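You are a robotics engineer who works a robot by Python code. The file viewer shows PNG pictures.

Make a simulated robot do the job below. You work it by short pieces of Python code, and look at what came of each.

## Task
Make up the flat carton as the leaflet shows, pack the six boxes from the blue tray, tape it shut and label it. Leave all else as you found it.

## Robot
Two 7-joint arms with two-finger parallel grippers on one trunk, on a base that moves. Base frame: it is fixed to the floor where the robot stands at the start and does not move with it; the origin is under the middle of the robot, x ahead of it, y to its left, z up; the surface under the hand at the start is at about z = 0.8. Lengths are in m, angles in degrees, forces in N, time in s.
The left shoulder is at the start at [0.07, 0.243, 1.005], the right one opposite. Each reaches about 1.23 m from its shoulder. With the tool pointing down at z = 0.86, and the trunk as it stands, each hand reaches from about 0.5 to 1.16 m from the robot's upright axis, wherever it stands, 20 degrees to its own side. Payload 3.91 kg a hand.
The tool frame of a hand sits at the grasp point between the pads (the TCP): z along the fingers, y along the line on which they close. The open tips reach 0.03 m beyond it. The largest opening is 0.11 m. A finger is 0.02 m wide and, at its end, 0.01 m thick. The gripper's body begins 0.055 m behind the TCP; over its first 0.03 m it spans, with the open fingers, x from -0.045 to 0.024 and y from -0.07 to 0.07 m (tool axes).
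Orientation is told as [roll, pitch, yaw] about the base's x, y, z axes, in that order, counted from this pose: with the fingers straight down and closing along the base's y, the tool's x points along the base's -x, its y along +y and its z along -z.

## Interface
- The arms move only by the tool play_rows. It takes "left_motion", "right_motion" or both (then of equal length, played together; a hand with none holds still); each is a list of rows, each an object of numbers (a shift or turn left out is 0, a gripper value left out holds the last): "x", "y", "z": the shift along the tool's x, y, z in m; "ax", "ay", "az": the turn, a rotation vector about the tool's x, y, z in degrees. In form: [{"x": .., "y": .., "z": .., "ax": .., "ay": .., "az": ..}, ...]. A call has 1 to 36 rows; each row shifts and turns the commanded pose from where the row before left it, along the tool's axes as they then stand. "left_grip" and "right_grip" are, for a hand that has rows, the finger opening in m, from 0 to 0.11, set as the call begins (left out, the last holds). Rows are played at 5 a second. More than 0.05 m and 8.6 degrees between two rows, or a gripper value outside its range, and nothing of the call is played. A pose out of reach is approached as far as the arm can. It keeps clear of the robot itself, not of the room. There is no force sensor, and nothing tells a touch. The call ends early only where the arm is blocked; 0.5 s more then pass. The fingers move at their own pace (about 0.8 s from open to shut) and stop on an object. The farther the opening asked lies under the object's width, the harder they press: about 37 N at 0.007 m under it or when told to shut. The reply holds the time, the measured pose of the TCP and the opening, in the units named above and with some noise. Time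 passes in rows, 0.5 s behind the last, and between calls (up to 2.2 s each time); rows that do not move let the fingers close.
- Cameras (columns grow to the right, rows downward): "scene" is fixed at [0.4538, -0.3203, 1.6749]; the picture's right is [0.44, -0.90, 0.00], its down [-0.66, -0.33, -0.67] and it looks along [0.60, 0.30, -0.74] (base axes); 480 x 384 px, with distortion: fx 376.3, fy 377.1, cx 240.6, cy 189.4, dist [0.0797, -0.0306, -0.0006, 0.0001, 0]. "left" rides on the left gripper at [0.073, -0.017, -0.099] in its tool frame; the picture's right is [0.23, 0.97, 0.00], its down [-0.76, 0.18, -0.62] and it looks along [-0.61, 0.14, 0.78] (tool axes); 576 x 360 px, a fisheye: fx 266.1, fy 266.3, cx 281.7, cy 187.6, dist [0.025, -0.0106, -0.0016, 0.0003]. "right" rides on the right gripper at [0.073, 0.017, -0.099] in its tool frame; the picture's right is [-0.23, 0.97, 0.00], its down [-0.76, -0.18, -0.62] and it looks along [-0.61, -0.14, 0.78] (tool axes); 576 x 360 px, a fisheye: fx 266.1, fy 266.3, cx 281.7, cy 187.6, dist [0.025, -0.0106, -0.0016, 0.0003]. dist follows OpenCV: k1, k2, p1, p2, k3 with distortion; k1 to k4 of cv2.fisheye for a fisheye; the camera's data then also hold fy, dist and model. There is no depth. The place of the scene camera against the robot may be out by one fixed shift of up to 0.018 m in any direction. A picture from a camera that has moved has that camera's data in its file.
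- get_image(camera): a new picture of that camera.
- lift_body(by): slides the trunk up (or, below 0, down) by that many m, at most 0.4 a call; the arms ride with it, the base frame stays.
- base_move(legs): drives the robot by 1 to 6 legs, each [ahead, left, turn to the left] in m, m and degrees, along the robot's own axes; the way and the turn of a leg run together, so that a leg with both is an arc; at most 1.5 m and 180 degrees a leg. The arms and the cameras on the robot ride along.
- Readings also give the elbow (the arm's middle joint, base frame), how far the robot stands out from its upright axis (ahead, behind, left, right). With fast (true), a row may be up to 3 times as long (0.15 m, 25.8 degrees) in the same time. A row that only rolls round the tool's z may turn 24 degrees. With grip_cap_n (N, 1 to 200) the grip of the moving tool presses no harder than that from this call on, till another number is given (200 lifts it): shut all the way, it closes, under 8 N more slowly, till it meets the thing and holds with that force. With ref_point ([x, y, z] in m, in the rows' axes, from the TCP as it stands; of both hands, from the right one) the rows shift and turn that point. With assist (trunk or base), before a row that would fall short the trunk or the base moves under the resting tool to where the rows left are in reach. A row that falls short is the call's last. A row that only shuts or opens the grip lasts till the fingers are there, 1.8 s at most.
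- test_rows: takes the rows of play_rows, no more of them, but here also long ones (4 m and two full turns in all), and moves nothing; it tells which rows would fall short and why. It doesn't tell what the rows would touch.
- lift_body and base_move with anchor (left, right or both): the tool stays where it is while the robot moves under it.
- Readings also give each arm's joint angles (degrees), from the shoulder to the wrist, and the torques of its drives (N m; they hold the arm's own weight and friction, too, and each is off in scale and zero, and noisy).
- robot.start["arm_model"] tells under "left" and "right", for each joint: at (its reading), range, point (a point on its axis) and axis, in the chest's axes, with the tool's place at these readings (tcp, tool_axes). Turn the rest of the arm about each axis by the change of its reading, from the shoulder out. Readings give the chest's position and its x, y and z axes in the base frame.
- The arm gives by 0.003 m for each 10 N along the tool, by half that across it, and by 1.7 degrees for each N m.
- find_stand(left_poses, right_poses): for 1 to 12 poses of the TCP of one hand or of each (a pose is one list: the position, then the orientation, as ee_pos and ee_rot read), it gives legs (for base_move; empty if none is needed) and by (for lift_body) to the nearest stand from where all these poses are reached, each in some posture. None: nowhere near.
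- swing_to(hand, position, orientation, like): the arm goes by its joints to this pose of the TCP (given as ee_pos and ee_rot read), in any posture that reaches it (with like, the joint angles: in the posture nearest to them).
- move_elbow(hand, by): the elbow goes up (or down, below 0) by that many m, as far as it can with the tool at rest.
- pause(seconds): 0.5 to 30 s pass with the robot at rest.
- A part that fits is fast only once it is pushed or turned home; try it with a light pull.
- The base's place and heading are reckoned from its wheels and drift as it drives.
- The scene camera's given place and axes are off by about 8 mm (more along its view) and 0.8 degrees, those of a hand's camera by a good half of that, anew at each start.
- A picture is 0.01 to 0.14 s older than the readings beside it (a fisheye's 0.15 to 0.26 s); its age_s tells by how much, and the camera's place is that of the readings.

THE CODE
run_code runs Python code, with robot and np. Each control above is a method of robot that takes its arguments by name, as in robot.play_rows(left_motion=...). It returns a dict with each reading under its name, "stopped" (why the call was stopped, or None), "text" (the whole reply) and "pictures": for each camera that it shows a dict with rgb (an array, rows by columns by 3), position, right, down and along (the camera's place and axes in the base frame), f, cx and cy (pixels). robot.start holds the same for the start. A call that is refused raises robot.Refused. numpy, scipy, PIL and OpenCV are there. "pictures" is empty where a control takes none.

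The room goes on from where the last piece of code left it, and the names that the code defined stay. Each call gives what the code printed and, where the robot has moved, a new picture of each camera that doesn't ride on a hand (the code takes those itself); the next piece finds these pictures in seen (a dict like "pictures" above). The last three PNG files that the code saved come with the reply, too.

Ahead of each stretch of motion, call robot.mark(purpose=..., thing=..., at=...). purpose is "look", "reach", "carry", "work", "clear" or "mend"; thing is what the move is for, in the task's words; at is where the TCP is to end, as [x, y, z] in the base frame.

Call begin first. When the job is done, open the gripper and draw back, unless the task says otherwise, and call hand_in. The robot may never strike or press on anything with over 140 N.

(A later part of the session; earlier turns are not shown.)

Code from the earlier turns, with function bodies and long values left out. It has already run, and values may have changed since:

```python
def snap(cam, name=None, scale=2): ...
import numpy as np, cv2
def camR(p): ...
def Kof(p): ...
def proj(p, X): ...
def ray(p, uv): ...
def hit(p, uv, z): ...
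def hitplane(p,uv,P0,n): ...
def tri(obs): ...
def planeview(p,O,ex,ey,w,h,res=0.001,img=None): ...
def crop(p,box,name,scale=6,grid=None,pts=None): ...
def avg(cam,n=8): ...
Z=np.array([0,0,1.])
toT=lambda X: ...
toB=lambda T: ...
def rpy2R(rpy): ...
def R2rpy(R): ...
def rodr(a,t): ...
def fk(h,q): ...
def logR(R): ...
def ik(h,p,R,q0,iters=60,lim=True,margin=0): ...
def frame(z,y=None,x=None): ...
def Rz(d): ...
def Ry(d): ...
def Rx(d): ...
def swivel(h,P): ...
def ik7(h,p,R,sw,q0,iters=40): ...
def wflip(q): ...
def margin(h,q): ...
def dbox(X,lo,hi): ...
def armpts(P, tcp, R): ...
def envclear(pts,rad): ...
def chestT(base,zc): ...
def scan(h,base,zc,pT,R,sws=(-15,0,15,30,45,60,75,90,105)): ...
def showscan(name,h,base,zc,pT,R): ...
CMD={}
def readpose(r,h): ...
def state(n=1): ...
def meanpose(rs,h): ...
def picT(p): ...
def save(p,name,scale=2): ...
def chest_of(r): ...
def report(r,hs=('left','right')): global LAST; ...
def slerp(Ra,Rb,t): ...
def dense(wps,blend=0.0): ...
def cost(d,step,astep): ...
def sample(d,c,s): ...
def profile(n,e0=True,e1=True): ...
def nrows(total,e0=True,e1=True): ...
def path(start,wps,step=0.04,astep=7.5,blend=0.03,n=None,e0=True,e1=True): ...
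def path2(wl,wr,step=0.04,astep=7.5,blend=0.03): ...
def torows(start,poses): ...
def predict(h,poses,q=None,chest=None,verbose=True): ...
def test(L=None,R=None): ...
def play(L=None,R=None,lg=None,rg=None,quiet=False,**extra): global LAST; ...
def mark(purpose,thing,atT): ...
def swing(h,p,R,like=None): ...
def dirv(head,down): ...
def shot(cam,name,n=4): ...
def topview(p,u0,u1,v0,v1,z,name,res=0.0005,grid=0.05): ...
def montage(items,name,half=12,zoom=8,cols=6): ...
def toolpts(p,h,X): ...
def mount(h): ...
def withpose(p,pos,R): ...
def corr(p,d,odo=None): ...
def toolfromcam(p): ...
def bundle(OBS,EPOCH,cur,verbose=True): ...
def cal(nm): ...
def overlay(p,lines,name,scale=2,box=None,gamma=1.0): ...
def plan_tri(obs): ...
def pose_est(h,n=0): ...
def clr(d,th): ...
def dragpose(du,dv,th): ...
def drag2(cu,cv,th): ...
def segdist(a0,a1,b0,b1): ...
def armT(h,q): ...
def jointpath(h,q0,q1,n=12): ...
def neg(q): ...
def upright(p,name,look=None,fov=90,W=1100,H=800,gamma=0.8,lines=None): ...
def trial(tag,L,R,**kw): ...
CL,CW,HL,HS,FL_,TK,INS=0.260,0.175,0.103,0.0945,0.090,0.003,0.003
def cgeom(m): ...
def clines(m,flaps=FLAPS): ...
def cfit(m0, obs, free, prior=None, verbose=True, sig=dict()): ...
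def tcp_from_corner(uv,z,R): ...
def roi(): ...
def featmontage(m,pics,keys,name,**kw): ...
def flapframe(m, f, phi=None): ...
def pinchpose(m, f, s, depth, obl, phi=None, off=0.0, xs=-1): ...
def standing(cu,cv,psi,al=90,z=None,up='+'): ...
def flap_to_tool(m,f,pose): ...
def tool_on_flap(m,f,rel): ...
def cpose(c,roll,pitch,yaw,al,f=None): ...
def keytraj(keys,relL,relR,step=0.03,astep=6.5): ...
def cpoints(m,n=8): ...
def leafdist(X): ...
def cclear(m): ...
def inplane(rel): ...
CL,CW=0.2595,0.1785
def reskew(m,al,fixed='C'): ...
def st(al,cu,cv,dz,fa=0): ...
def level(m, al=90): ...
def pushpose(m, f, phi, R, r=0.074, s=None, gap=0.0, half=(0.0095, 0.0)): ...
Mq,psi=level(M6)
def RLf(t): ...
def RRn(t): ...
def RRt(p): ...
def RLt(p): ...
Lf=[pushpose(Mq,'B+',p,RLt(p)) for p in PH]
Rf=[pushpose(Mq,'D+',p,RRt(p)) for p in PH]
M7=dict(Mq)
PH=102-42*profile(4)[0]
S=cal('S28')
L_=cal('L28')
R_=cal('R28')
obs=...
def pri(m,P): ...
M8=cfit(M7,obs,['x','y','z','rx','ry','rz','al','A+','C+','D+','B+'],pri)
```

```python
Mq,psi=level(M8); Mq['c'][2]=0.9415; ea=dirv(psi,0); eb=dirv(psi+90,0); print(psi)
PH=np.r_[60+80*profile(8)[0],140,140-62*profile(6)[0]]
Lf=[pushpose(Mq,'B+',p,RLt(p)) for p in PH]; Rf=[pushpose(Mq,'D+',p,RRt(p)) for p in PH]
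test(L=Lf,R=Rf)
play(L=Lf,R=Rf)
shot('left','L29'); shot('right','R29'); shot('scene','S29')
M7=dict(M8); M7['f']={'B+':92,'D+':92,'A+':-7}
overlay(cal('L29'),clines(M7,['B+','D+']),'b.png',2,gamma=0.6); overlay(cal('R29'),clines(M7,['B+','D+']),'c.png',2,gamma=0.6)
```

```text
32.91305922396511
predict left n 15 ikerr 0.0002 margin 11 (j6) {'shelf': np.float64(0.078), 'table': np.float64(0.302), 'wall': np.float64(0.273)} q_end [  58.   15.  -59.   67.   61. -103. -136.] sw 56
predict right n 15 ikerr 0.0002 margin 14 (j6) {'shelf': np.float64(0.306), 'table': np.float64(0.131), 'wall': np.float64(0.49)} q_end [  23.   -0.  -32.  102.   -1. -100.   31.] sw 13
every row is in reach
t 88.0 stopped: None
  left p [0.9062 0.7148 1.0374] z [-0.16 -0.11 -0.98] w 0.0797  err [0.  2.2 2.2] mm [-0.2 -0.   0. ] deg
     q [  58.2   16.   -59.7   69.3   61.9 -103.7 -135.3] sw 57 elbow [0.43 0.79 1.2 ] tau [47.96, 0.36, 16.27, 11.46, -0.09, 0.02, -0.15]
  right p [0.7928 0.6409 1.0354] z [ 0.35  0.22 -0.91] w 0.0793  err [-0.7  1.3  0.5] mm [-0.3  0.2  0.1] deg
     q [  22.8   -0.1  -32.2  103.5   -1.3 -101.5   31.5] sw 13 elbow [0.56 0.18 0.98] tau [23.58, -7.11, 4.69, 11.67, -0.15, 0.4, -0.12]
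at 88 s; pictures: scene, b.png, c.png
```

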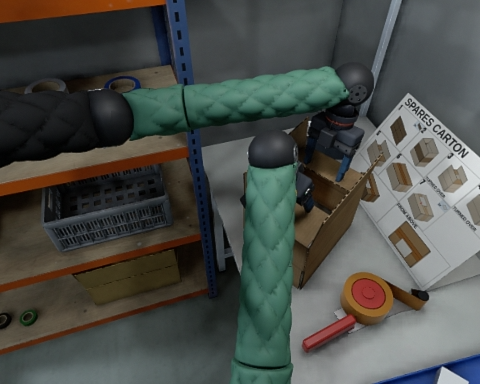

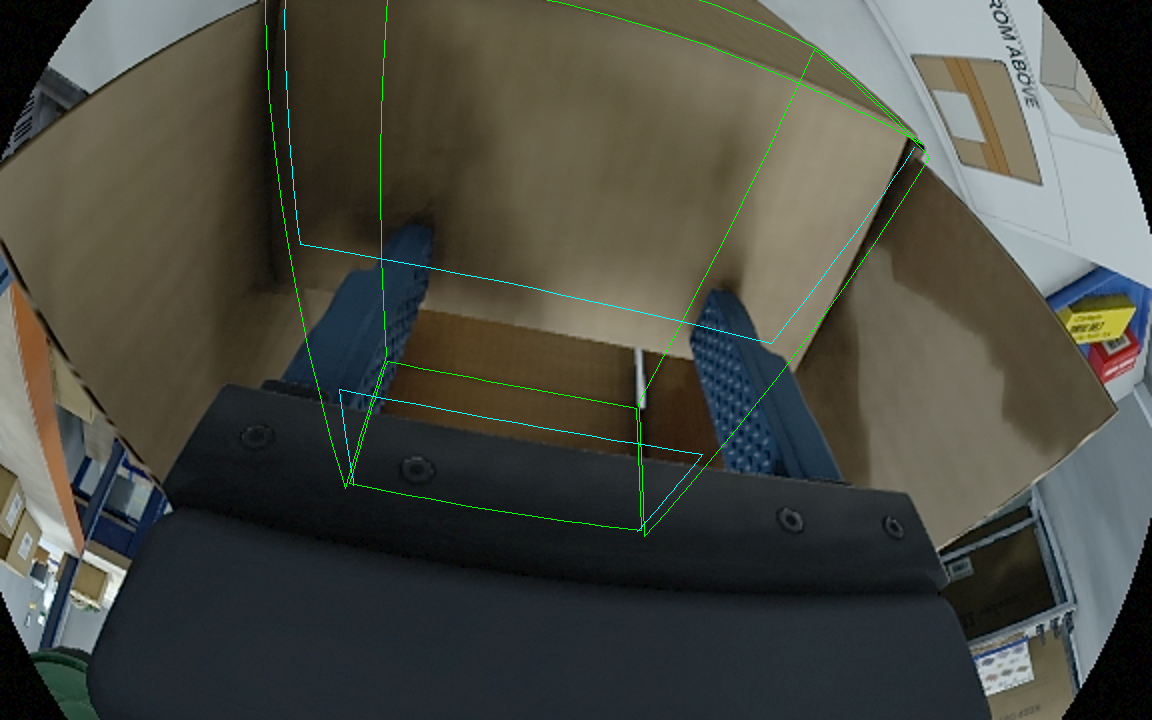

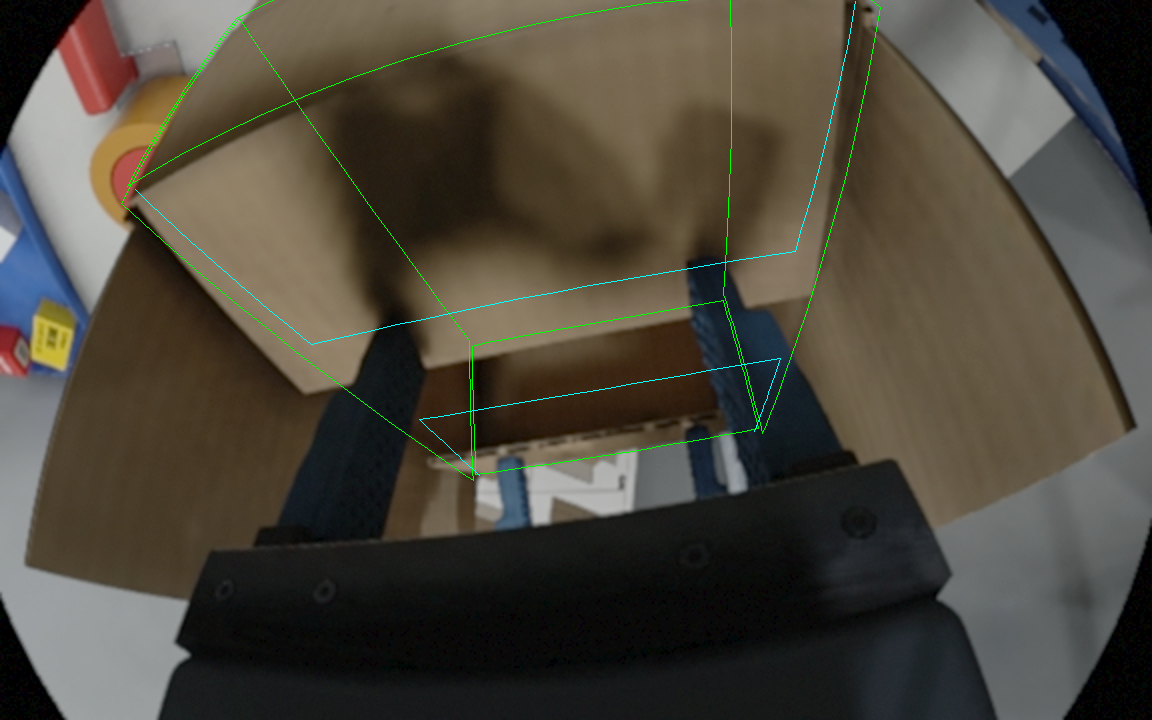

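```python
def C_(m,a,b,z): return np.r_[m['c'][:2],0]+ea*a+eb*b+Z*z
zs=Mq['c'][2]+HS/2; zl=Mq['c'][2]+HL/2; print(zs,zl)
RLs=frame(-Z,x=eb)
def Rlean(out,back,side,xdir):
    # tool leaning: wrist toward side*eb by out, toward -ea by back
    z=-Z-side*eb*np.tan(np.radians(out))+ea*np.tan(np.radians(back)); return frame(z,x=xdir)
HC=(0.0095,0.010)
sA=CL/2+0.045
def RA(p): return Rlean(22+p*0.2,8,-1,-ea)
A0=pushpose(Mq,'A+',-8,RA(0),r=0.07,s=sA,gap=0.014,half=HC)
pL,RL=CMD['left']; pR,RR=CMD['right']
LSup=(C_(Mq,0.0,0.045,zs+0.03+0.045),RLs); LS=(C_(Mq,0.0,0.05,zs+0.03-0.018),RLs)
# right hand first out of the way, left turns above the flaps
wr=[(pR+[0,0,0.09]-ea*0.005,RR),(C_(Mq,-0.04,-0.12,1.135),slerp(RR,A0[1],0.6)),(A0[0]*[1,1,0]+[0,0,1.125]-eb*0.012,A0[1]),A0]
wl=[(pL+[0,0,0.07],RL),(C_(Mq,0.04,0.02,1.125),slerp(RL,RLs,0.5)),(C_(Mq,0.0,0.04,1.115),RLs),LSup]
La,Ra=path2(wl,wr,step=0.035,astep=8.3,blend=0.012)
Lb=path(LSup,[LS],step=0.014)
PH=-14+84*profile(10)[0]
Rc=[pushpose(Mq,'A+',p,RA(max(p,0)),r=0.07,s=sA,half=HC) for p in PH]
test(L=La+Lb+[LS]*len(Rc),R=Ra+[A0]*len(Lb)+Rc)
# clearance of the left gripper body / fingers from the upright long flaps during the turn
def handpts(pose,w=0.11):
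    p,R=pose; X=[[x,y,z] for x in (-0.045,0.024) for y in np.linspace(-0.07,0.07,5) for z in (-0.055,-0.085)]
    X+=[[x,s*(w/2+y),z] for x in (-0.01,0.01) for s in (-1,1) for y in (0,0.012) for z in (0.03,0.0,-0.03)]
    X+=[[0.073+dx,dy,-0.099+dz] for dx in (-0.02,0.02) for dy in (-0.035,0.035) for dz in (-0.02,0.02)]
    return np.array(X)@R.T+p
def flapdist(m,f,X):
    o,e,d,n=flapframe(m,f); Lf=CL if f[0] in 'AC' else CW
    return dbox(np.stack([(X-o)@e,(X-o)@d,(X-o)@n],-1),[0,0,-0.0015],[Lf,FL_,0.0015]).min()
Mt=dict(Mq); Mt['f']={'A+':-7,'C+':-1.5,'B+':70,'D+':70}
print('L',[[int(1000*flapdist(Mt,f,handpts(p))) for f in ('A+','C+','B+','D+')] for p in La+Lb])
print('R',[[int(1000*flapdist(Mt,f,handpts(p,w))) for f in ('A+','C+','B+','D+')] for p,w in zip(Ra,np.r_[0.08,0.08,0.08,0.06,0.04,0.02,np.zeros(40)])])
```

```text
0.98875 0.993
predict left n 33 ikerr 0.0001 margin 3 (j6) {'shelf': np.float64(0.057), 'table': np.float64(0.297), 'wall': np.float64(0.252)} q_end [  43.   21.  -48.   86.   44. -103.  -47.] sw 46
predict right n 33 ikerr 0.0002 margin 1 (j6) {'shelf': np.float64(0.309), 'table': np.float64(0.129), 'wall': np.float64(0.278)} q_end [  31.   -8.   -4.   84.   30. -101.   19.] sw -5
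every row is in reach
L [[23, 21, 2, 92], [27, 22, 36, 100], [32, 20, 57, 105], [35, 17, 59, 97], [40, 15, 63, 90], [46, 15, 68, 86], [54, 18, 72, 83], [63, 21, 75, 82], [73, 22, 74, 77], [83, 25, 72, 73], [95, 28, 70, 70], [107, 32, 68, 67], [120, 37, 65, 65], [118, 38, 47, 47], [108, 35, 24, 24], [105, 33, 15, 15], [103, 33, 10, 10], [101, 27, 0, 0], [101, 20, 4, 4], [100, 17, 5, 5], [100, 12, 0, 0], [99, 9, 5, 5], [99, 9, 8, 8]]
R [[28, 20, 94, 0], [38, 31, 99, 22], [43, 37, 108, 44], [56, 48, 121, 66], [53, 73, 125, 76], [43, 104, 121, 75], [34, 130, 118, 77], [19, 151, 114, 77], [19, 173, 113, 81], [24, 193, 109, 86], [23, 200, 99, 91], [25, 206, 92, 100], [27, 212, 88, 112], [17, 209, 70, 106], [14, 200, 55, 97], [13, 195, 48, 93]]
at 88 s; pictures: scene
```

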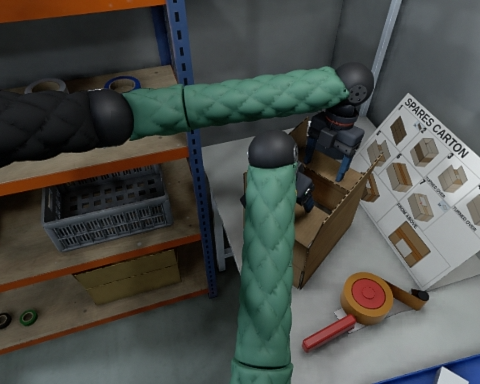

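```python
mark('reach','long flaps',A0[0])
play(L=La,R=Ra,lg=0.11,rg=0.0); pose_est('left'); pose_est('right')
shot('left','L30'); shot('right','R30'); shot('scene','S30')
Mt=dict(M8); Mt['f']={'A+':-7,'C+':-1.5,'B+':72,'D+':72}
overlay(cal('L30'),clines(Mt,['A+','B+','C+','D+']),'b.png',2,gamma=0.6); overlay(cal('R30'),clines(Mt,['A+','B+','C+','D+']),'c.png',2,gamma=0.6)
```

```text
t 91.7 stopped: None
  left p [0.8293 0.717  1.0635] z [ 0. -0. -1.] w 0.1096  err [ 0.9  1.2 -0.3] mm [-0.2 -0.   0.2] deg
     q [  54.2   26.7  -59.6   90.6   57.6 -100.4  -37.6] sw 60 elbow [0.34 0.84 1.19] tau [43.0, 4.84, 18.31, 11.26, -0.24, 0.11, -0.23]
  right p [0.9618 0.586  1.0868] z [-0.09  0.38 -0.92] w 0.0  err [ 0.9 -0.7  0.4] mm [-0.4 -0.1 -0.1] deg
     q [  32.9   -0.7   -7.4   90.4   25.5 -109.9   19.7] sw 4 elbow [0.64 0.22 1.03] tau [31.45, -1.47, 2.25, 13.13, 0.16, 0.29, 0.04]
left cam-derived err [ 1.1  1.1 -1. ] reading err [ 0.9  1.2 -0.3]
right cam-derived err [ 2.3 -1.3 -0.5] reading err [ 0.9 -0.7  0.4]
at 92 s; pictures: scene, b.png, c.png
```

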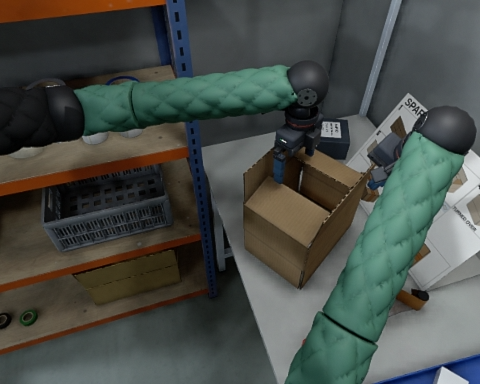

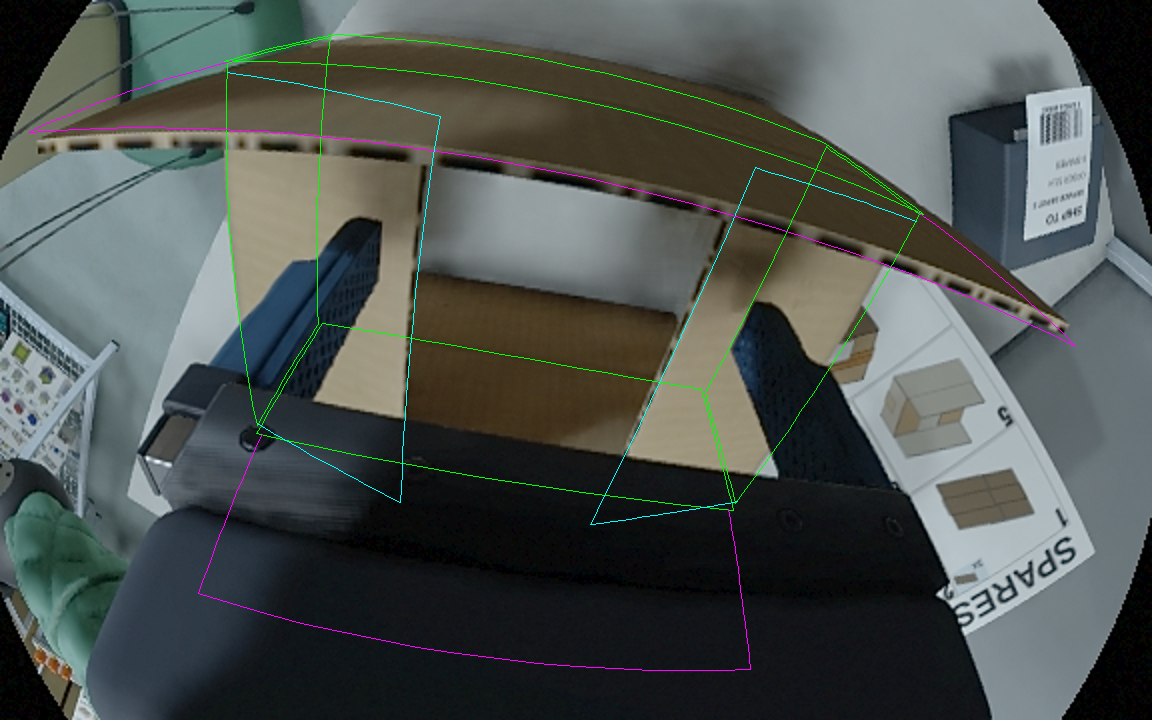

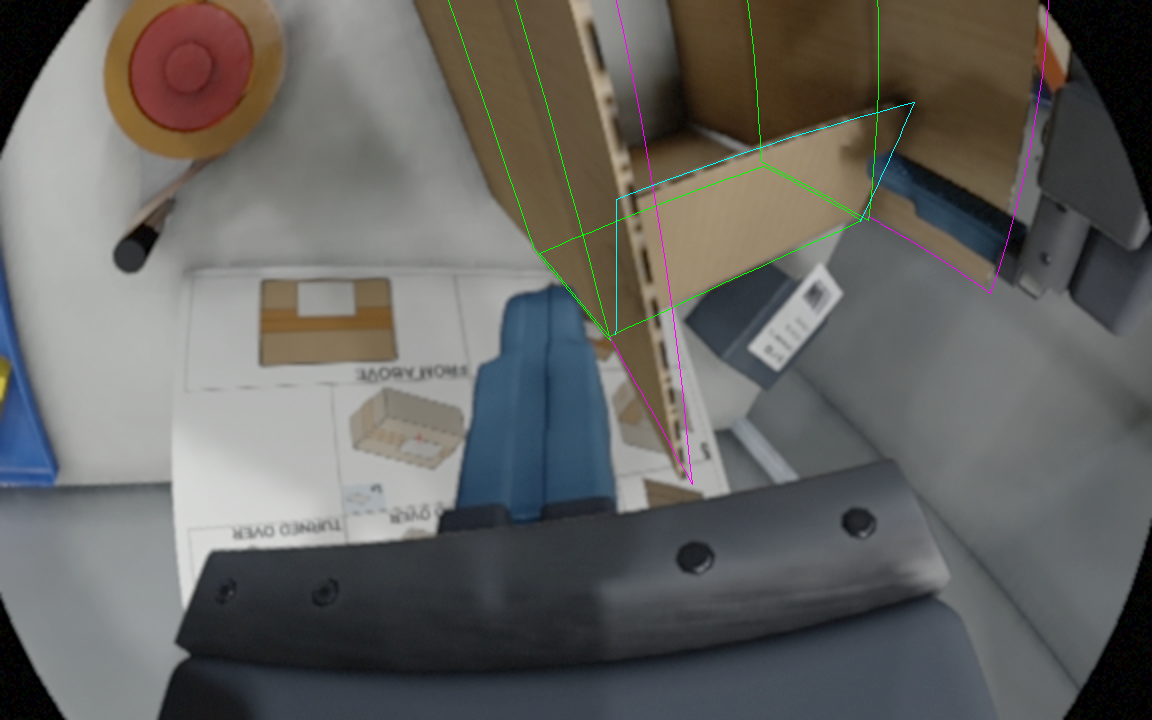

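```python
LS=(C_(Mq,0.0,0.046,zs+0.03-0.018),RLs); Lb=path(CMD['left'],[LS],step=0.016)
mark('work','long flaps',Rc[-1][0])
play(L=Lb+[LS]*len(Rc),R=[A0]*len(Lb)+Rc); pose_est('left'); pose_est('right')
shot('left','L31'); shot('right','R31'); shot('scene','S31')
Mt=dict(M8); Mt['f']={'A+':70,'C+':-1.5,'B+':104,'D+':104}
overlay(cal('L31'),clines(Mt,['A+','B+','C+','D+']),'b.png',2,gamma=0.6); overlay(cal('R31'),clines(Mt,['A+','B+','C+','D+']),'c.png',2,gamma=0.6)
overlay(cal('S31'),clines(Mt),'a.png',4,box=(200,80,440,320))
```

```text
t 95.2 stopped: None
  left p [0.8285 0.7169 1.0031] z [ 0. -0. -1.] w 0.1096  err [0.6 0.2 2.4] mm [-0.2 -0.   0.2] deg
     q [ 51.4  26.1 -61.1  87.3  55.  -96.  -39.4] sw 60 elbow [0.34 0.83 1.16] tau [40.25, 4.79, 16.89, 10.83, -0.15, 0.23, -0.22]
  right p [0.9119 0.6648 1.0522] z [-0.22  0.55 -0.8 ] w 0.0  err [0.8 0.1 6.2] mm [-0.1  0.   0.1] deg
     q [  30.6   -7.8   -4.8   85.4   30.8 -101.6   19.7] sw -4 elbow [0.58 0.26 1.02] tau [26.26, -6.36, -0.41, 10.43, -0.33, 0.17, 0.1]
left cam-derived err [0.  0.  1.4] reading err [0.6 0.2 2.4]
right cam-derived err [0.9 1.3 5.3] reading err [0.8 0.1 6.2]
at 95 s; pictures: scene, b.png, c.png, a.png
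```

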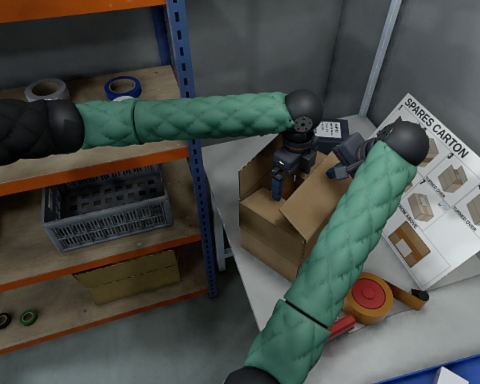

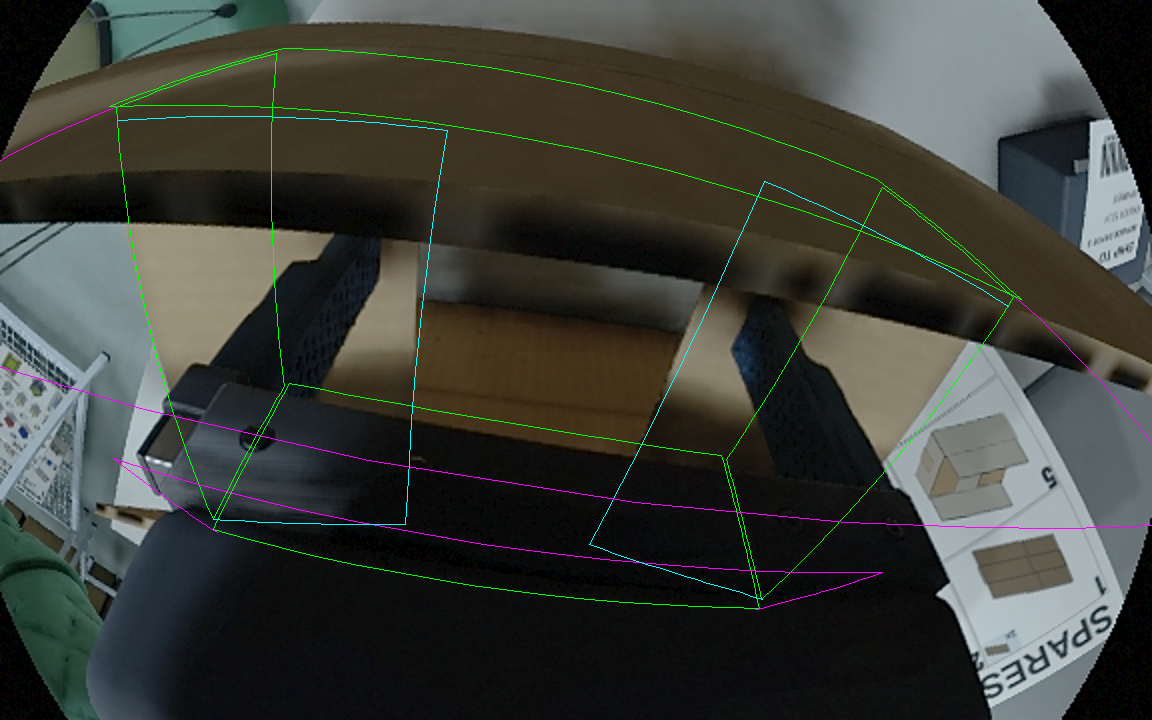

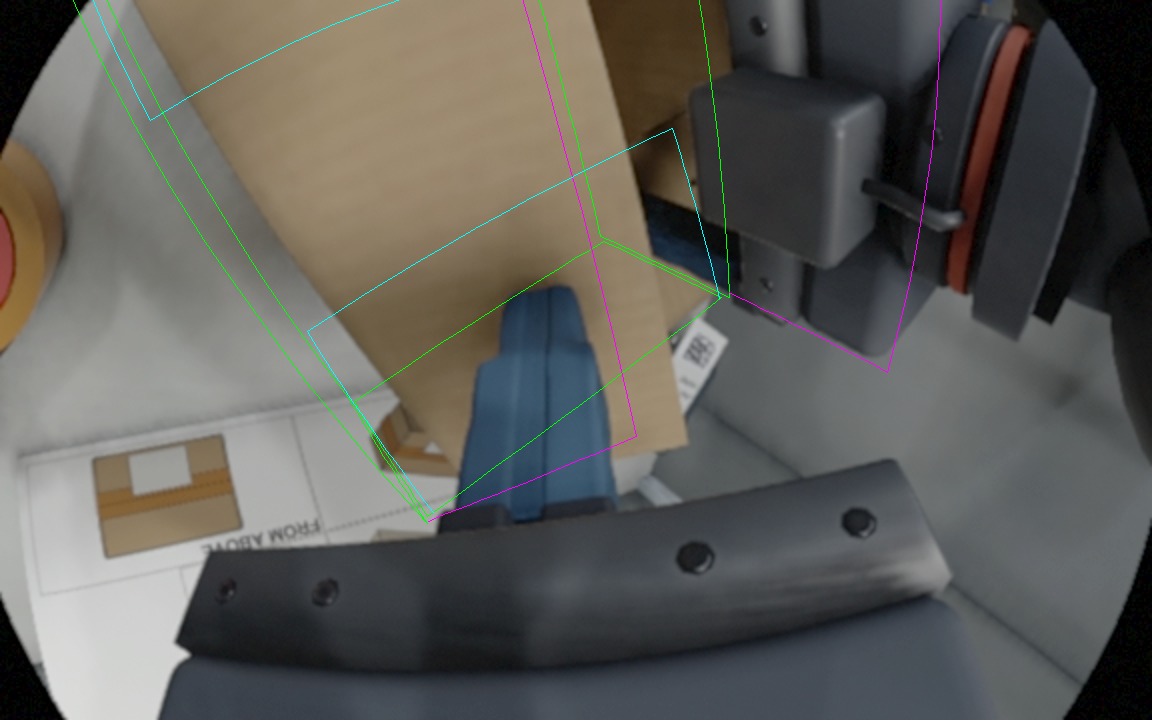

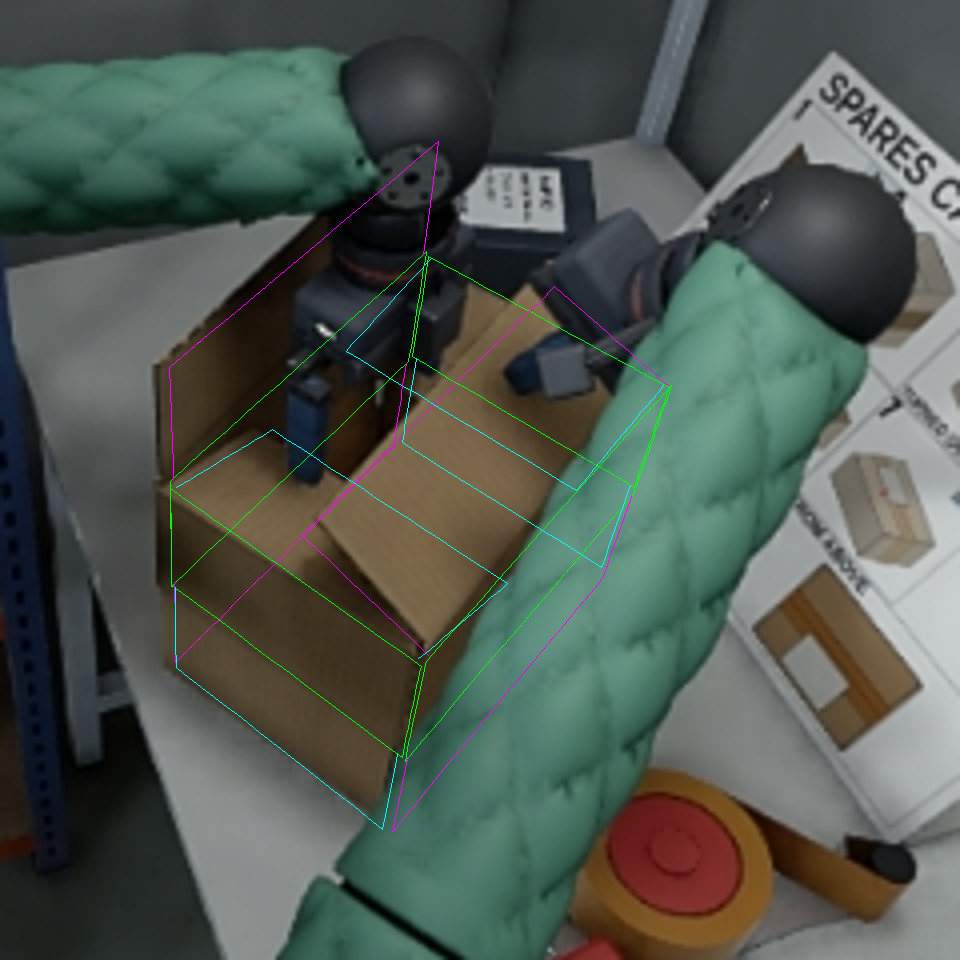

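```python
S=cal('S31'); L_=cal('L31'); R_=cal('R31')
obs=[(S,'C+1',(238.7,170.5)),(S,'D-0',(241.3,245.5)),(S,'A+0',(279,209.7)),(S,'A+1',(332.5,151)),(S,'D+h0',(239,201)),(R_,'A+1',(344,222)),(R_,('A+0','A+1'),(293,0)),(R_,('A+h0','A+h1'),(72,5)),(R_,('A+h0','A+h1'),(200,213)),
(L_,('D+0','D+1'),(209,130)),(L_,('D+0','D+1'),(207,195)),(L_,('B+0','B+1'),(350,143)),(L_,('B+0','B+1'),(323,218)),(L_,('C+0i','C+1i'),(100,112)),(L_,('C+0i','C+1i'),(300,133)),(L_,('C+0i','C+1i'),(500,174)),(L_,('C+h0','C+h1'),(200,10)),(L_,'C+h0',(440,61))]
def pri(m,P): return [(P[k][2]-0.8)/0.002 for k in ('A-0','A-1','C-0','C-1')]
M9=cfit(Mt,obs[:-2],['x','y','z','rx','ry','rz','al','A+','C+','D+','B+'],pri,sig={'D+':3,'B+':3,'al':2})
overlay(L_,clines(M9,['A+','B+','C+','D+']),'b.png',2,gamma=0.6); overlay(R_,clines(M9,['A+','B+','C+','D+']),'c.png',2,gamma=0.6)
overlay(S,clines(M9),'a.png',4,box=(200,80,440,320))
```

```text
C+1:2.4 D-0:1.4 A+0:2.6 A+1:8.0 D+h0:0.8 A+1:0.6 A+0/A+1:0.1 A+h0/A+h1:6.2 A+h0/A+h1:4.2 D+0/D+1:0.3 D+0/D+1:0.2 B+0/B+1:1.6 B+0/B+1:1.4 C+0i/C+1i:0.1 C+0i/C+1i:0.4 C+0i/C+1i:0.7
x -8.5(0.7) y 11.3(0.9) z -1.1(0.8) rx -0.3(0.4) ry 0.2(0.3) rz 3.0(0.2) al -0.1(0.7) A+ -14.1(1.1) C+ -2.4(0.8) D+ 0.1(3.0) B+ 0.8(2.6)
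c [0.8444 0.6894 0.9411] ea [0.8   0.601 0.002] h [-0.003  0.001  1.   ] al 88.0 {'A+': 55.9, 'C+': -3.9, 'B+': 104.8, 'D+': 104.1, 'A-': 0.0, 'B-': 0.0, 'C-': 0.0, 'D-': 0.0}
at 95 s; pictures: b.png, c.png, a.png
```

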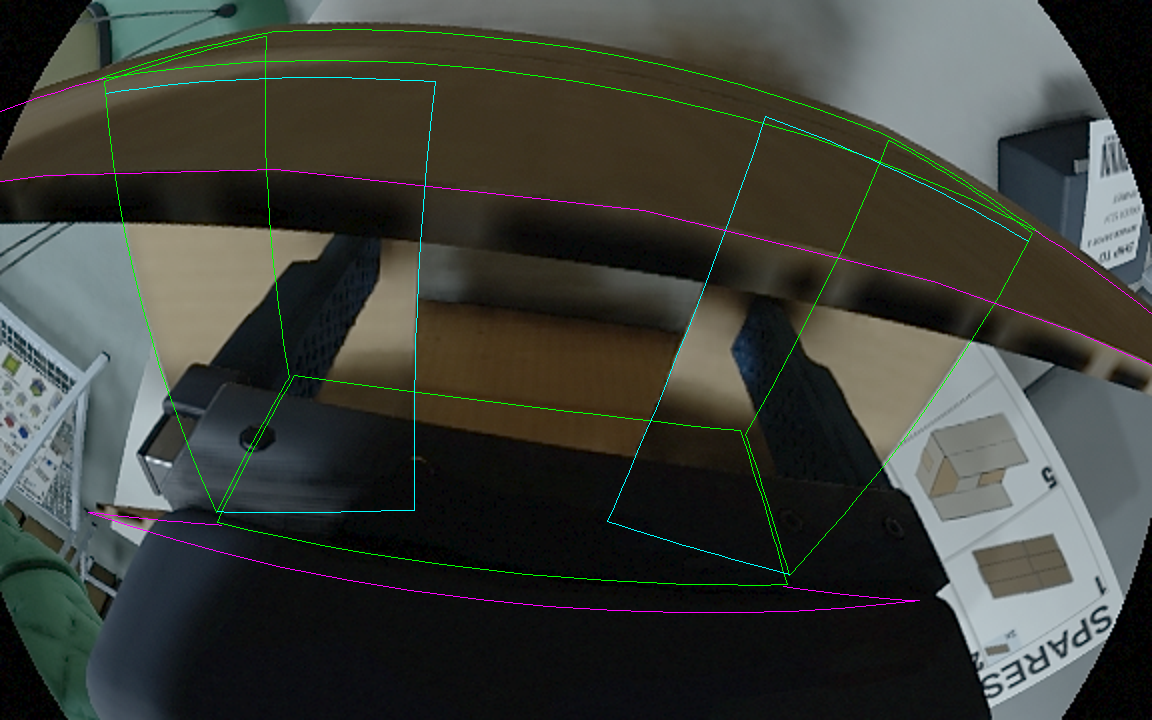

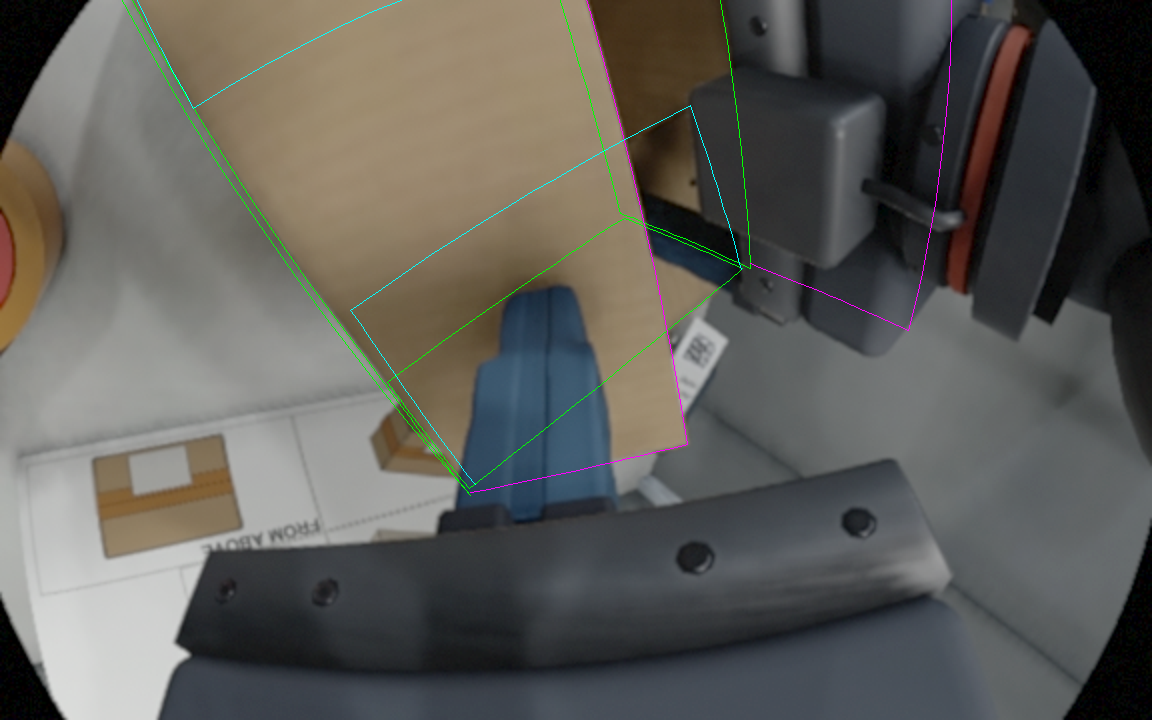

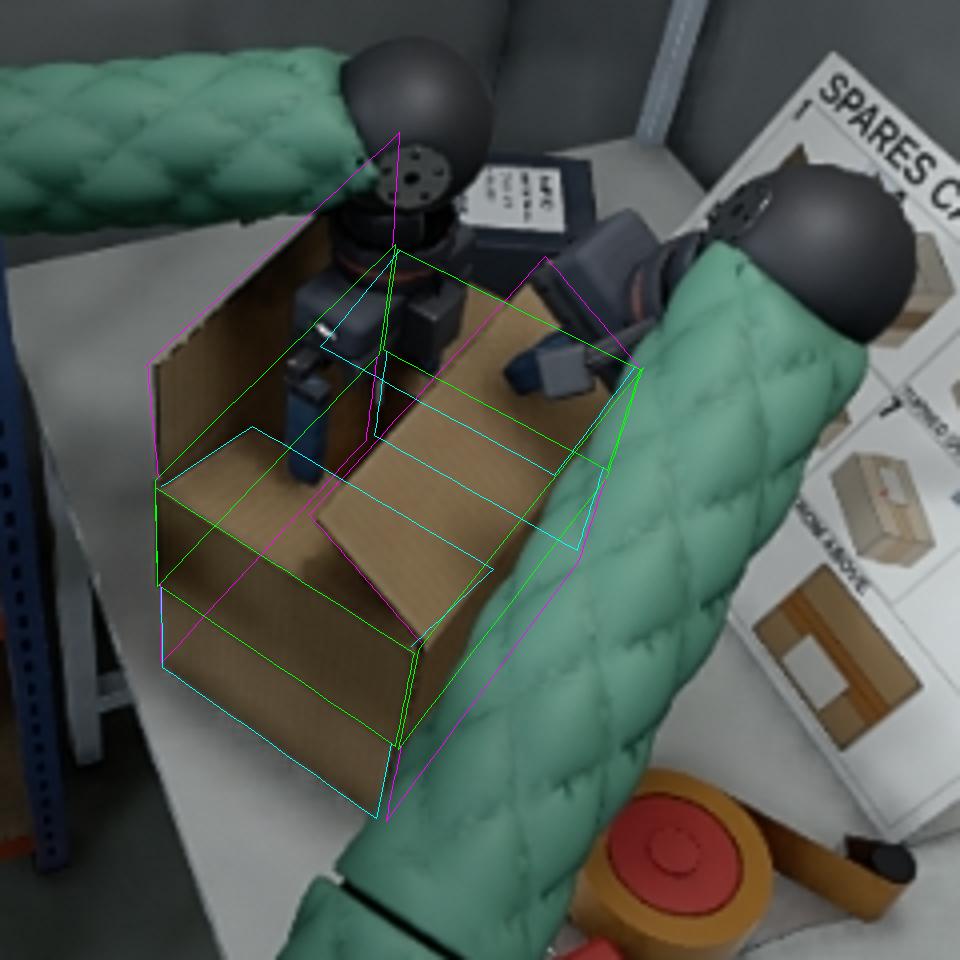

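```python
ob=[o for o in obs[:-1] if not (o[0] is S and o[1]=='A+1')]+[(S,'A+h0',(305.5,242))]
def pri(m,P): return [(P[k][2]-0.8)/0.002 for k in ('A-0','A-1','C-0','C-1')]
M9=cfit(M9,ob,['x','y','z','rx','ry','rz','al','A+','C+','D+','B+','A-','C-','D-'],pri,sig={'D+':3,'B+':3,'al':2,'A-':5,'C-':5,'D-':2})
Mq,psi=level(M9); Mq['c'][2]=0.9415; ea=dirv(psi,0); eb=dirv(psi+90,0); print(psi,Mq['c'])
pe,Re=pose_est('right'); o,e,d,n=flapframe(M9,'A+'); tip=pe+0.03*Re[:,2]; print('tip s,r,n',(tip-o)@e,(tip-o)@d,(tip-o)@n)
```

```text
C+1:2.4 D-0:1.7 A+0:2.8 D+h0:1.5 A+1:0.1 A+0/A+1:1.1 A+h0/A+h1:1.9 A+h0/A+h1:7.4 D+0/D+1:0.5 D+0/D+1:0.6 B+0/B+1:0.8 B+0/B+1:1.7 C+0i/C+1i:0.0 C+0i/C+1i:0.4 C+0i/C+1i:0.7 C+h0/C+h1:14.5 A+h0:2.2
x -1.5(0.8) y 2.2(0.9) z -1.7(0.8) rx 0.3(0.5) ry 0.3(0.3) rz -0.0(0.2) al 0.4(0.7) A+ -1.6(1.1) C+ 1.3(0.8) D+ 0.7(3.0) B+ -0.9(2.4) A- -1.4(5.1) C- -1.2(5.0) D- 1.6(1.8)
c [0.8429 0.6915 0.9394] ea [0.8   0.6   0.001] h [ 0.002 -0.004  1.   ] al 88.4 {'A+': 54.3, 'C+': -2.6, 'B+': 104.0, 'D+': 104.9, 'A-': -1.4, 'B-': 0.0, 'C-': -1.2, 'D-': 1.6}
36.09654139759155 [0.84294097 0.69153523 0.9415    ]
right cam-derived err [0.9 1.3 5.3] reading err [0.8 0.1 6.2]
tip s,r,n 0.17640380908812184 0.05770353041733401 -0.003988222657472477
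at 95 s; pictures: none, as the robot has not moved
```

```python
def RA(p): return Rlean(22+p*0.2,8-max(p-60,0)*0.4,-1,-ea)
Rd=[pushpose(Mq,'A+',p,RA(p),r=0.06,s=0.177,gap=g,half=HC) for p,g in ((74,-0.003),(84,-0.005),(90,-0.007),(90,-0.009))]
sC=CL/2+0.05
def RC(p): return Rlean(12*(1-p/90),25,1,eb)
C0=pushpose(Mq,'C+',-2,RC(0),r=0.072,s=sC,gap=0.018,half=HC)
pL,RL=CMD['left']
wl=[(pL+[0,0,0.125],RL),(C0[0]*[1,1,0]+[0,0,1.128]+eb*0.008,C0[1]),C0]
La=path(CMD['left'],wl,step=0.035,blend=0.014)
La=[CMD['left']]*2+La; Ra=Rd+[Rd[-1]]*(len(La)-len(Rd))
PH=-8+98*profile(11)[0]
def rC(p): return 0.072+0.017*np.clip((p-35)/50,0,1)
Lc=[pushpose(Mq,'C+',p,RC(max(p,0)),r=rC(p),s=sC,gap=-0.008*np.clip(p/90,0,1),half=HC) for p in PH]
test(L=La+Lc,R=Ra+[Rd[-1]]*len(Lc))
Mt=dict(Mq); Mt['f']={'A+':90,'C+':-2,'B+':90,'D+':90}
print([int(1000*flapdist(Mt,'C+',handpts(p,w))) for p,w in zip(La,np.r_[[0.11]*7,0.09,0.06,0.03,np.zeros(40)])])
```

```text
predict left n 23 ikerr 0.0002 margin 11 (j6) {'shelf': np.float64(-0.041), 'table': np.float64(0.323), 'wall': np.float64(0.154)} q_end [ 45.  29. -63. 105.  30. -89. -25.] sw 59
predict right n 23 ikerr 0.0000 margin 10 (j6) {'shelf': np.float64(0.436), 'table': np.float64(0.167), 'wall': np.float64(0.269)} q_end [  35.   -8.   -4.   72.   37. -105.   14.] sw -5
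every row is in reach
[6, 6, 13, 40, 46, 47, 27, 2, 4, 21, 19, 17]
at 95 s; pictures: scene
```

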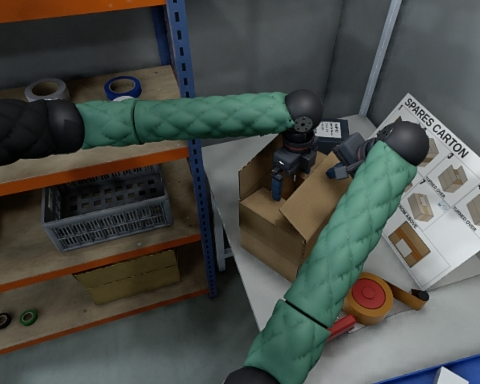

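```python
mark('work','long flaps',Rd[-1][0])
La1=[CMD['left']]*3+path(CMD['left'],[(pL+[0,0,0.06],RL)],n=3); Ra1=Rd+[Rd[-1]]*2
play(L=La1,R=Ra1); pose_est('right')
mark('reach','long flaps',C0[0])
r=robot.move_elbow(hand='left',by=-0.13); report(r,['left'])
shot('left','L32'); shot('right','R32'); shot('scene','S32')
overlay(cal('L32'),clines(Mt,['A+','B+','C+','D+']),'b.png',2,gamma=0.6); overlay(cal('R32'),clines(Mt,['A+','B+','C+','D+']),'c.png',2,gamma=0.6)
overlay(cal('S32'),clines(Mt),'a.png',4,box=(200,80,440,320))
```

```text
t 96.9 stopped: None
  left p [0.8276 0.7171 1.061 ] z [ 0. -0. -1.] w 0.1096  err [-0.2  0.5  0.2] mm [-0.2 -0.   0.2] deg
     q [  53.8   26.7  -59.4   90.6   57.3 -100.4  -37.8] sw 59 elbow [0.34 0.84 1.18] tau [42.55, 3.93, 17.91, 10.26, -0.14, 0.16, -0.25]
  right p [0.9112 0.6814 1.0208] z [-0.42  0.49 -0.76] w 0.0  err [0.2 0.2 5.5] mm [ 0.3 -0.3  0.1] deg
     q [  34.4   -6.1   -6.5   74.8   40.3 -104.3   16. ] sw -1 elbow [0.62 0.26 1.04] tau [27.37, -4.28, 0.18, 8.96, -0.26, 0.25, 0.2]
right cam-derived err [2.3 0.1 4.7] reading err [0.2 0.2 5.5]
t 98.2 stopped: None
  left p [0.8272 0.716  1.0615] z [ 0.   -0.01 -1.  ] w 0.1096  err [-0.7 -0.6  0.8] mm [-0.3 -0.1 -0. ] deg
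     q [  38.3   12.3  -32.    90.4   31.7 -115.8  -54.4] sw 29 elbow [0.36 0.71 1.07] tau [39.92, 1.66, 11.61, 14.95, -0.18, 0.07, -0.21]
at 98 s; pictures: scene, b.png, c.png, a.png
```

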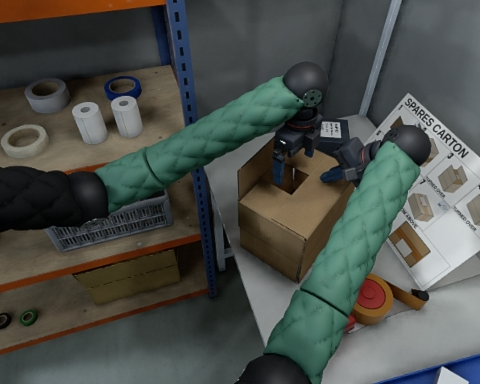

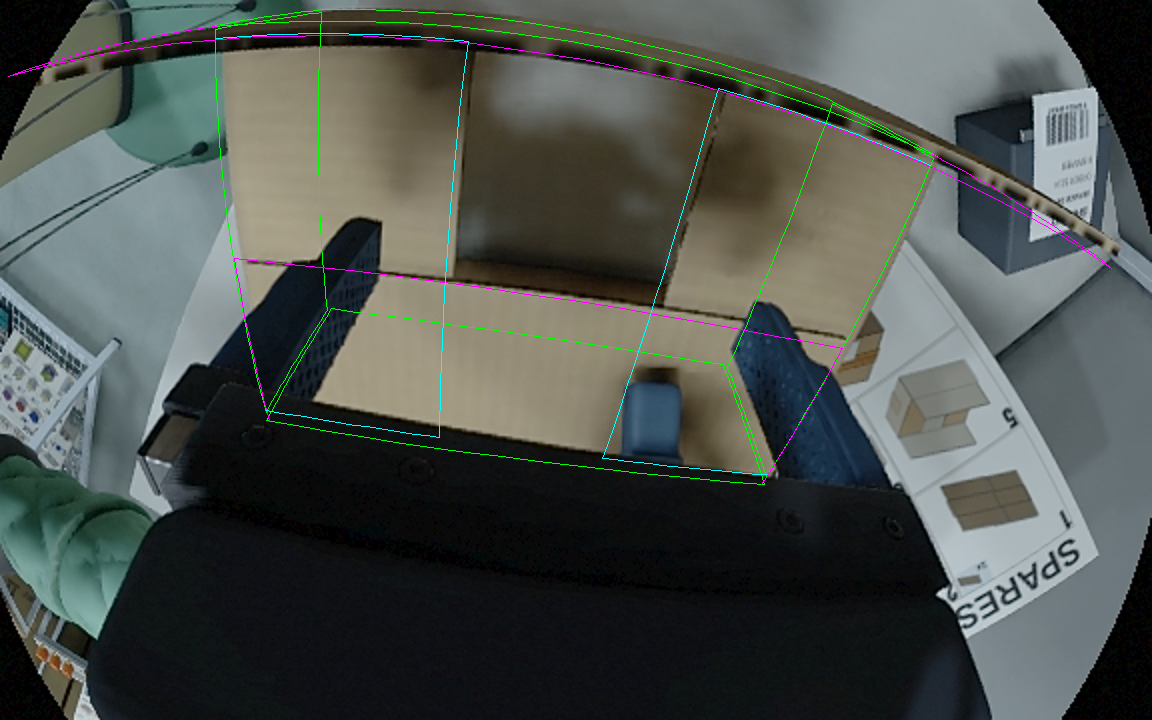

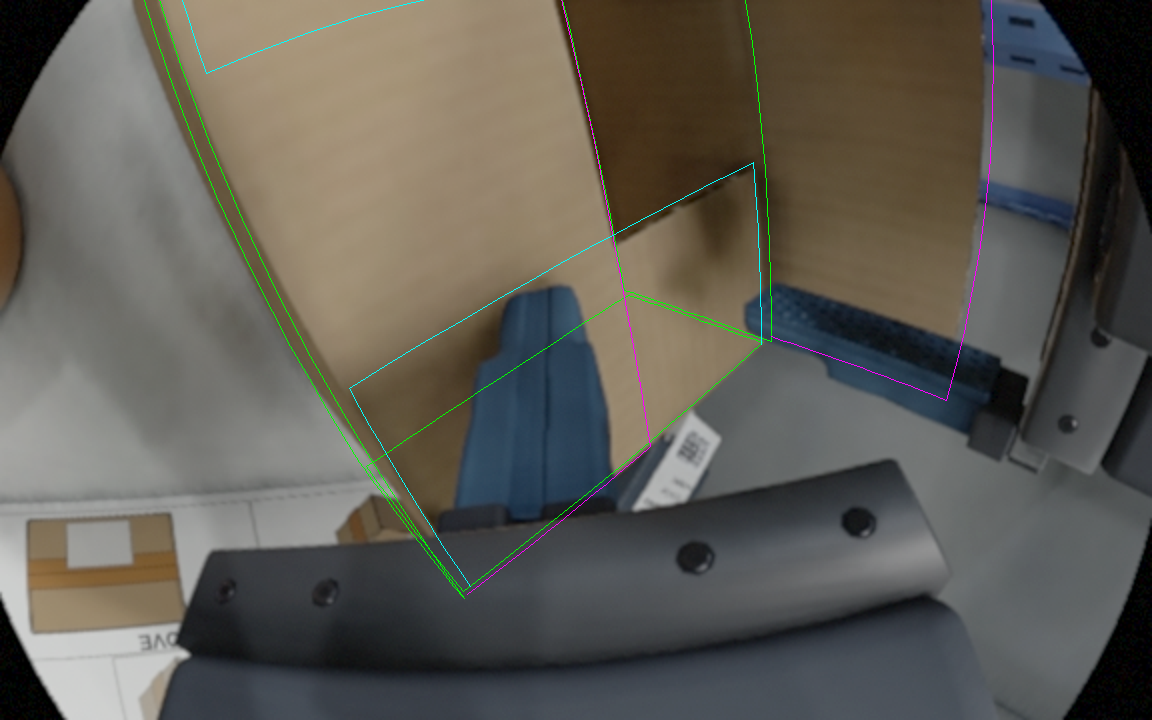

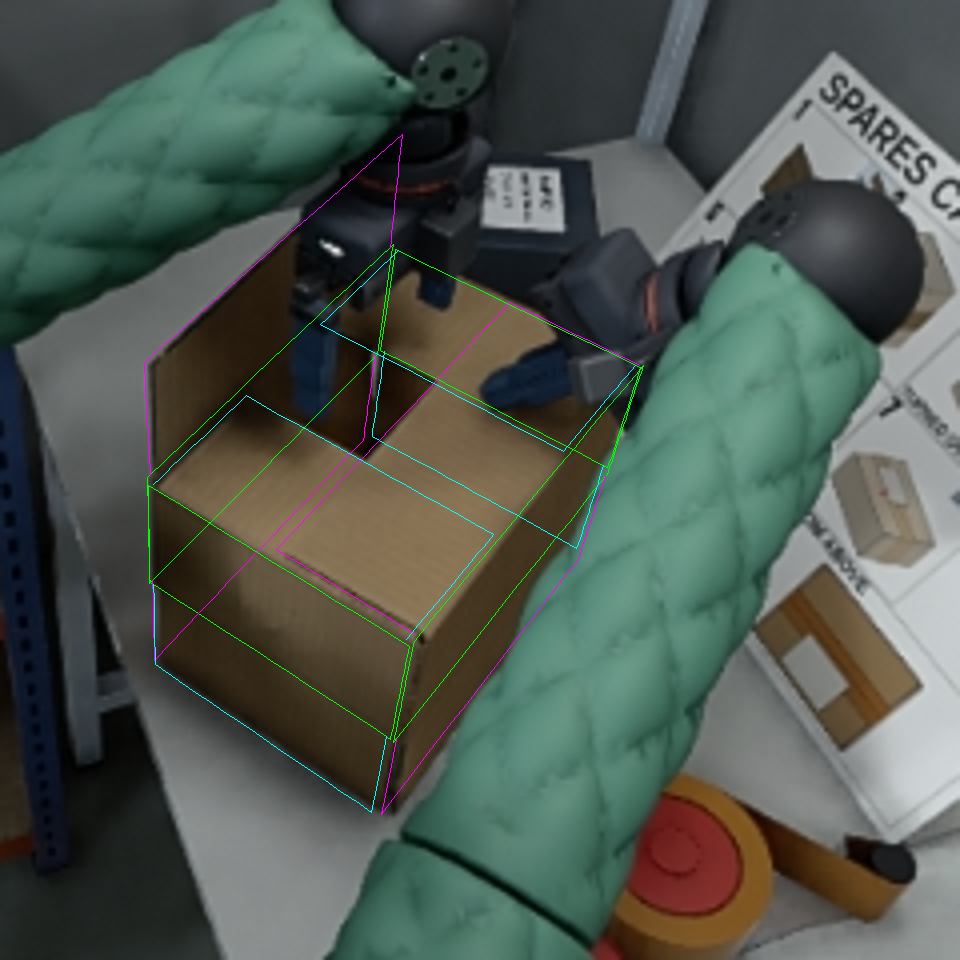

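```python
Mq['c'][:2]+=0.002*ea[:2]+0.001*eb[:2]
WL=0.036
def RC(p): return Rlean(0,25,1,-ea)
def cornerpose(m,f,phi,R,r,s,corner,gap=0.0):
    o,e,d,n=flapframe(m,f,phi); return o+e*s+d*r-n*(TK/2+gap)-R@np.array(corner),R
sC=CL/2+0.045
cL_=(0.0095,WL/2,0.03)
C0=cornerpose(Mq,'C+',-2,RC(0),0.073,sC,cL_,gap=0.0165)
pL,RL=CMD['left']
wl=[(pL+[0,0,0.07]-0.01*ea,Rlean(0,12,1,eb-0.5*ea)),(C0[0]*[1,1,0]+[0,0,1.135]-0.01*eb,slerp(RL,C0[1],0.85)),(C0[0]+[0,0,0.025],C0[1]),C0]
La=path(CMD['left'],wl,step=0.035,astep=8.3,blend=0.008)
PH=-12+102*profile(12)[0]
Lc=[cornerpose(Mq,'C+',p,RC(p),0.073,sC,cL_,gap=-0.008*np.clip(p/90,0,1)) for p in PH]
Rh=(CMD['right'][0]+[0,0,-0.003],CMD['right'][1])
test(L=La+Lc,R=[Rh]*len(La+Lc))
Mt=dict(Mq); Mt['f']={'A+':90,'C+':-2,'B+':90,'D+':90}
print([int(1000*flapdist(Mt,'C+',handpts(p,w))) for p,w in zip(La,np.r_[[0.11]*3,0.09,0.06,[WL]*40])])
```

```text
predict left n 26 ikerr 0.0002 margin 0 (j6) {'shelf': np.float64(0.152), 'table': np.float64(0.256), 'wall': np.float64(0.347)} q_end [ 19.  -1. -21. 103.  -4. -98.  23.] sw 7
predict right n 26 ikerr 0.0000 margin 12 (j6) {'shelf': np.float64(0.444), 'table': np.float64(0.17), 'wall': np.float64(0.269)} q_end [  35.   -6.   -7.   72.   40. -103.   15.] sw -1
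every row is in reach
[51, 43, 35, 37, 37, 32, 26, 23, 21, 21, 20, 17, 15, 16]
at 98 s; pictures: scene
```

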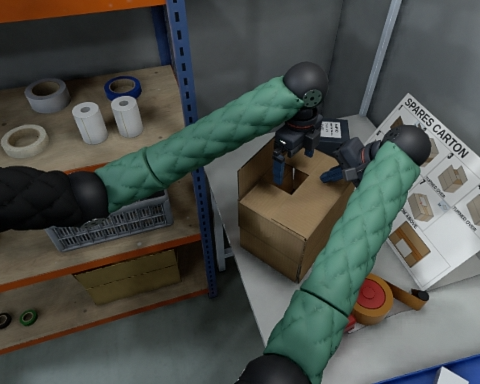

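```python
play(L=La,R=[Rh]*len(La),lg=WL); pose_est('left')
shot('left','L33'); overlay(cal('L33'),clines(Mt,['A+','B+','C+','D+']),'b.png',2,gamma=0.6)
```

```text
t 101.9 stopped: None
  left p [0.7515 0.7399 1.0956] z [ 0.34  0.25 -0.91] w 0.0356  err [ 1.2  1.1 -0.9] mm [-0.1 -0.2  0.3] deg
     q [  29.8   22.7  -32.   111.2   20.8 -102.5   40.6] sw 35 elbow [0.24 0.75 1.04] tau [32.34, 6.77, 12.64, 14.25, -0.5, 0.48, -0.24]
  right p [0.9117 0.6813 1.0206] z [-0.42  0.49 -0.76] w 0.0  err [0.7 0.2 8.3] mm [ 0.6 -0.3  0.1] deg
     q [  34.5   -6.1   -6.4   74.3   40.4 -103.9   15.6] sw -1 elbow [0.62 0.26 1.04] tau [24.35, -2.75, -1.97, 5.77, -0.96, -0.17, 0.15]
left cam-derived err [3.2 0.7 0.7] reading err [ 1.2  1.1 -0.9]
at 102 s; pictures: scene, b.png
```

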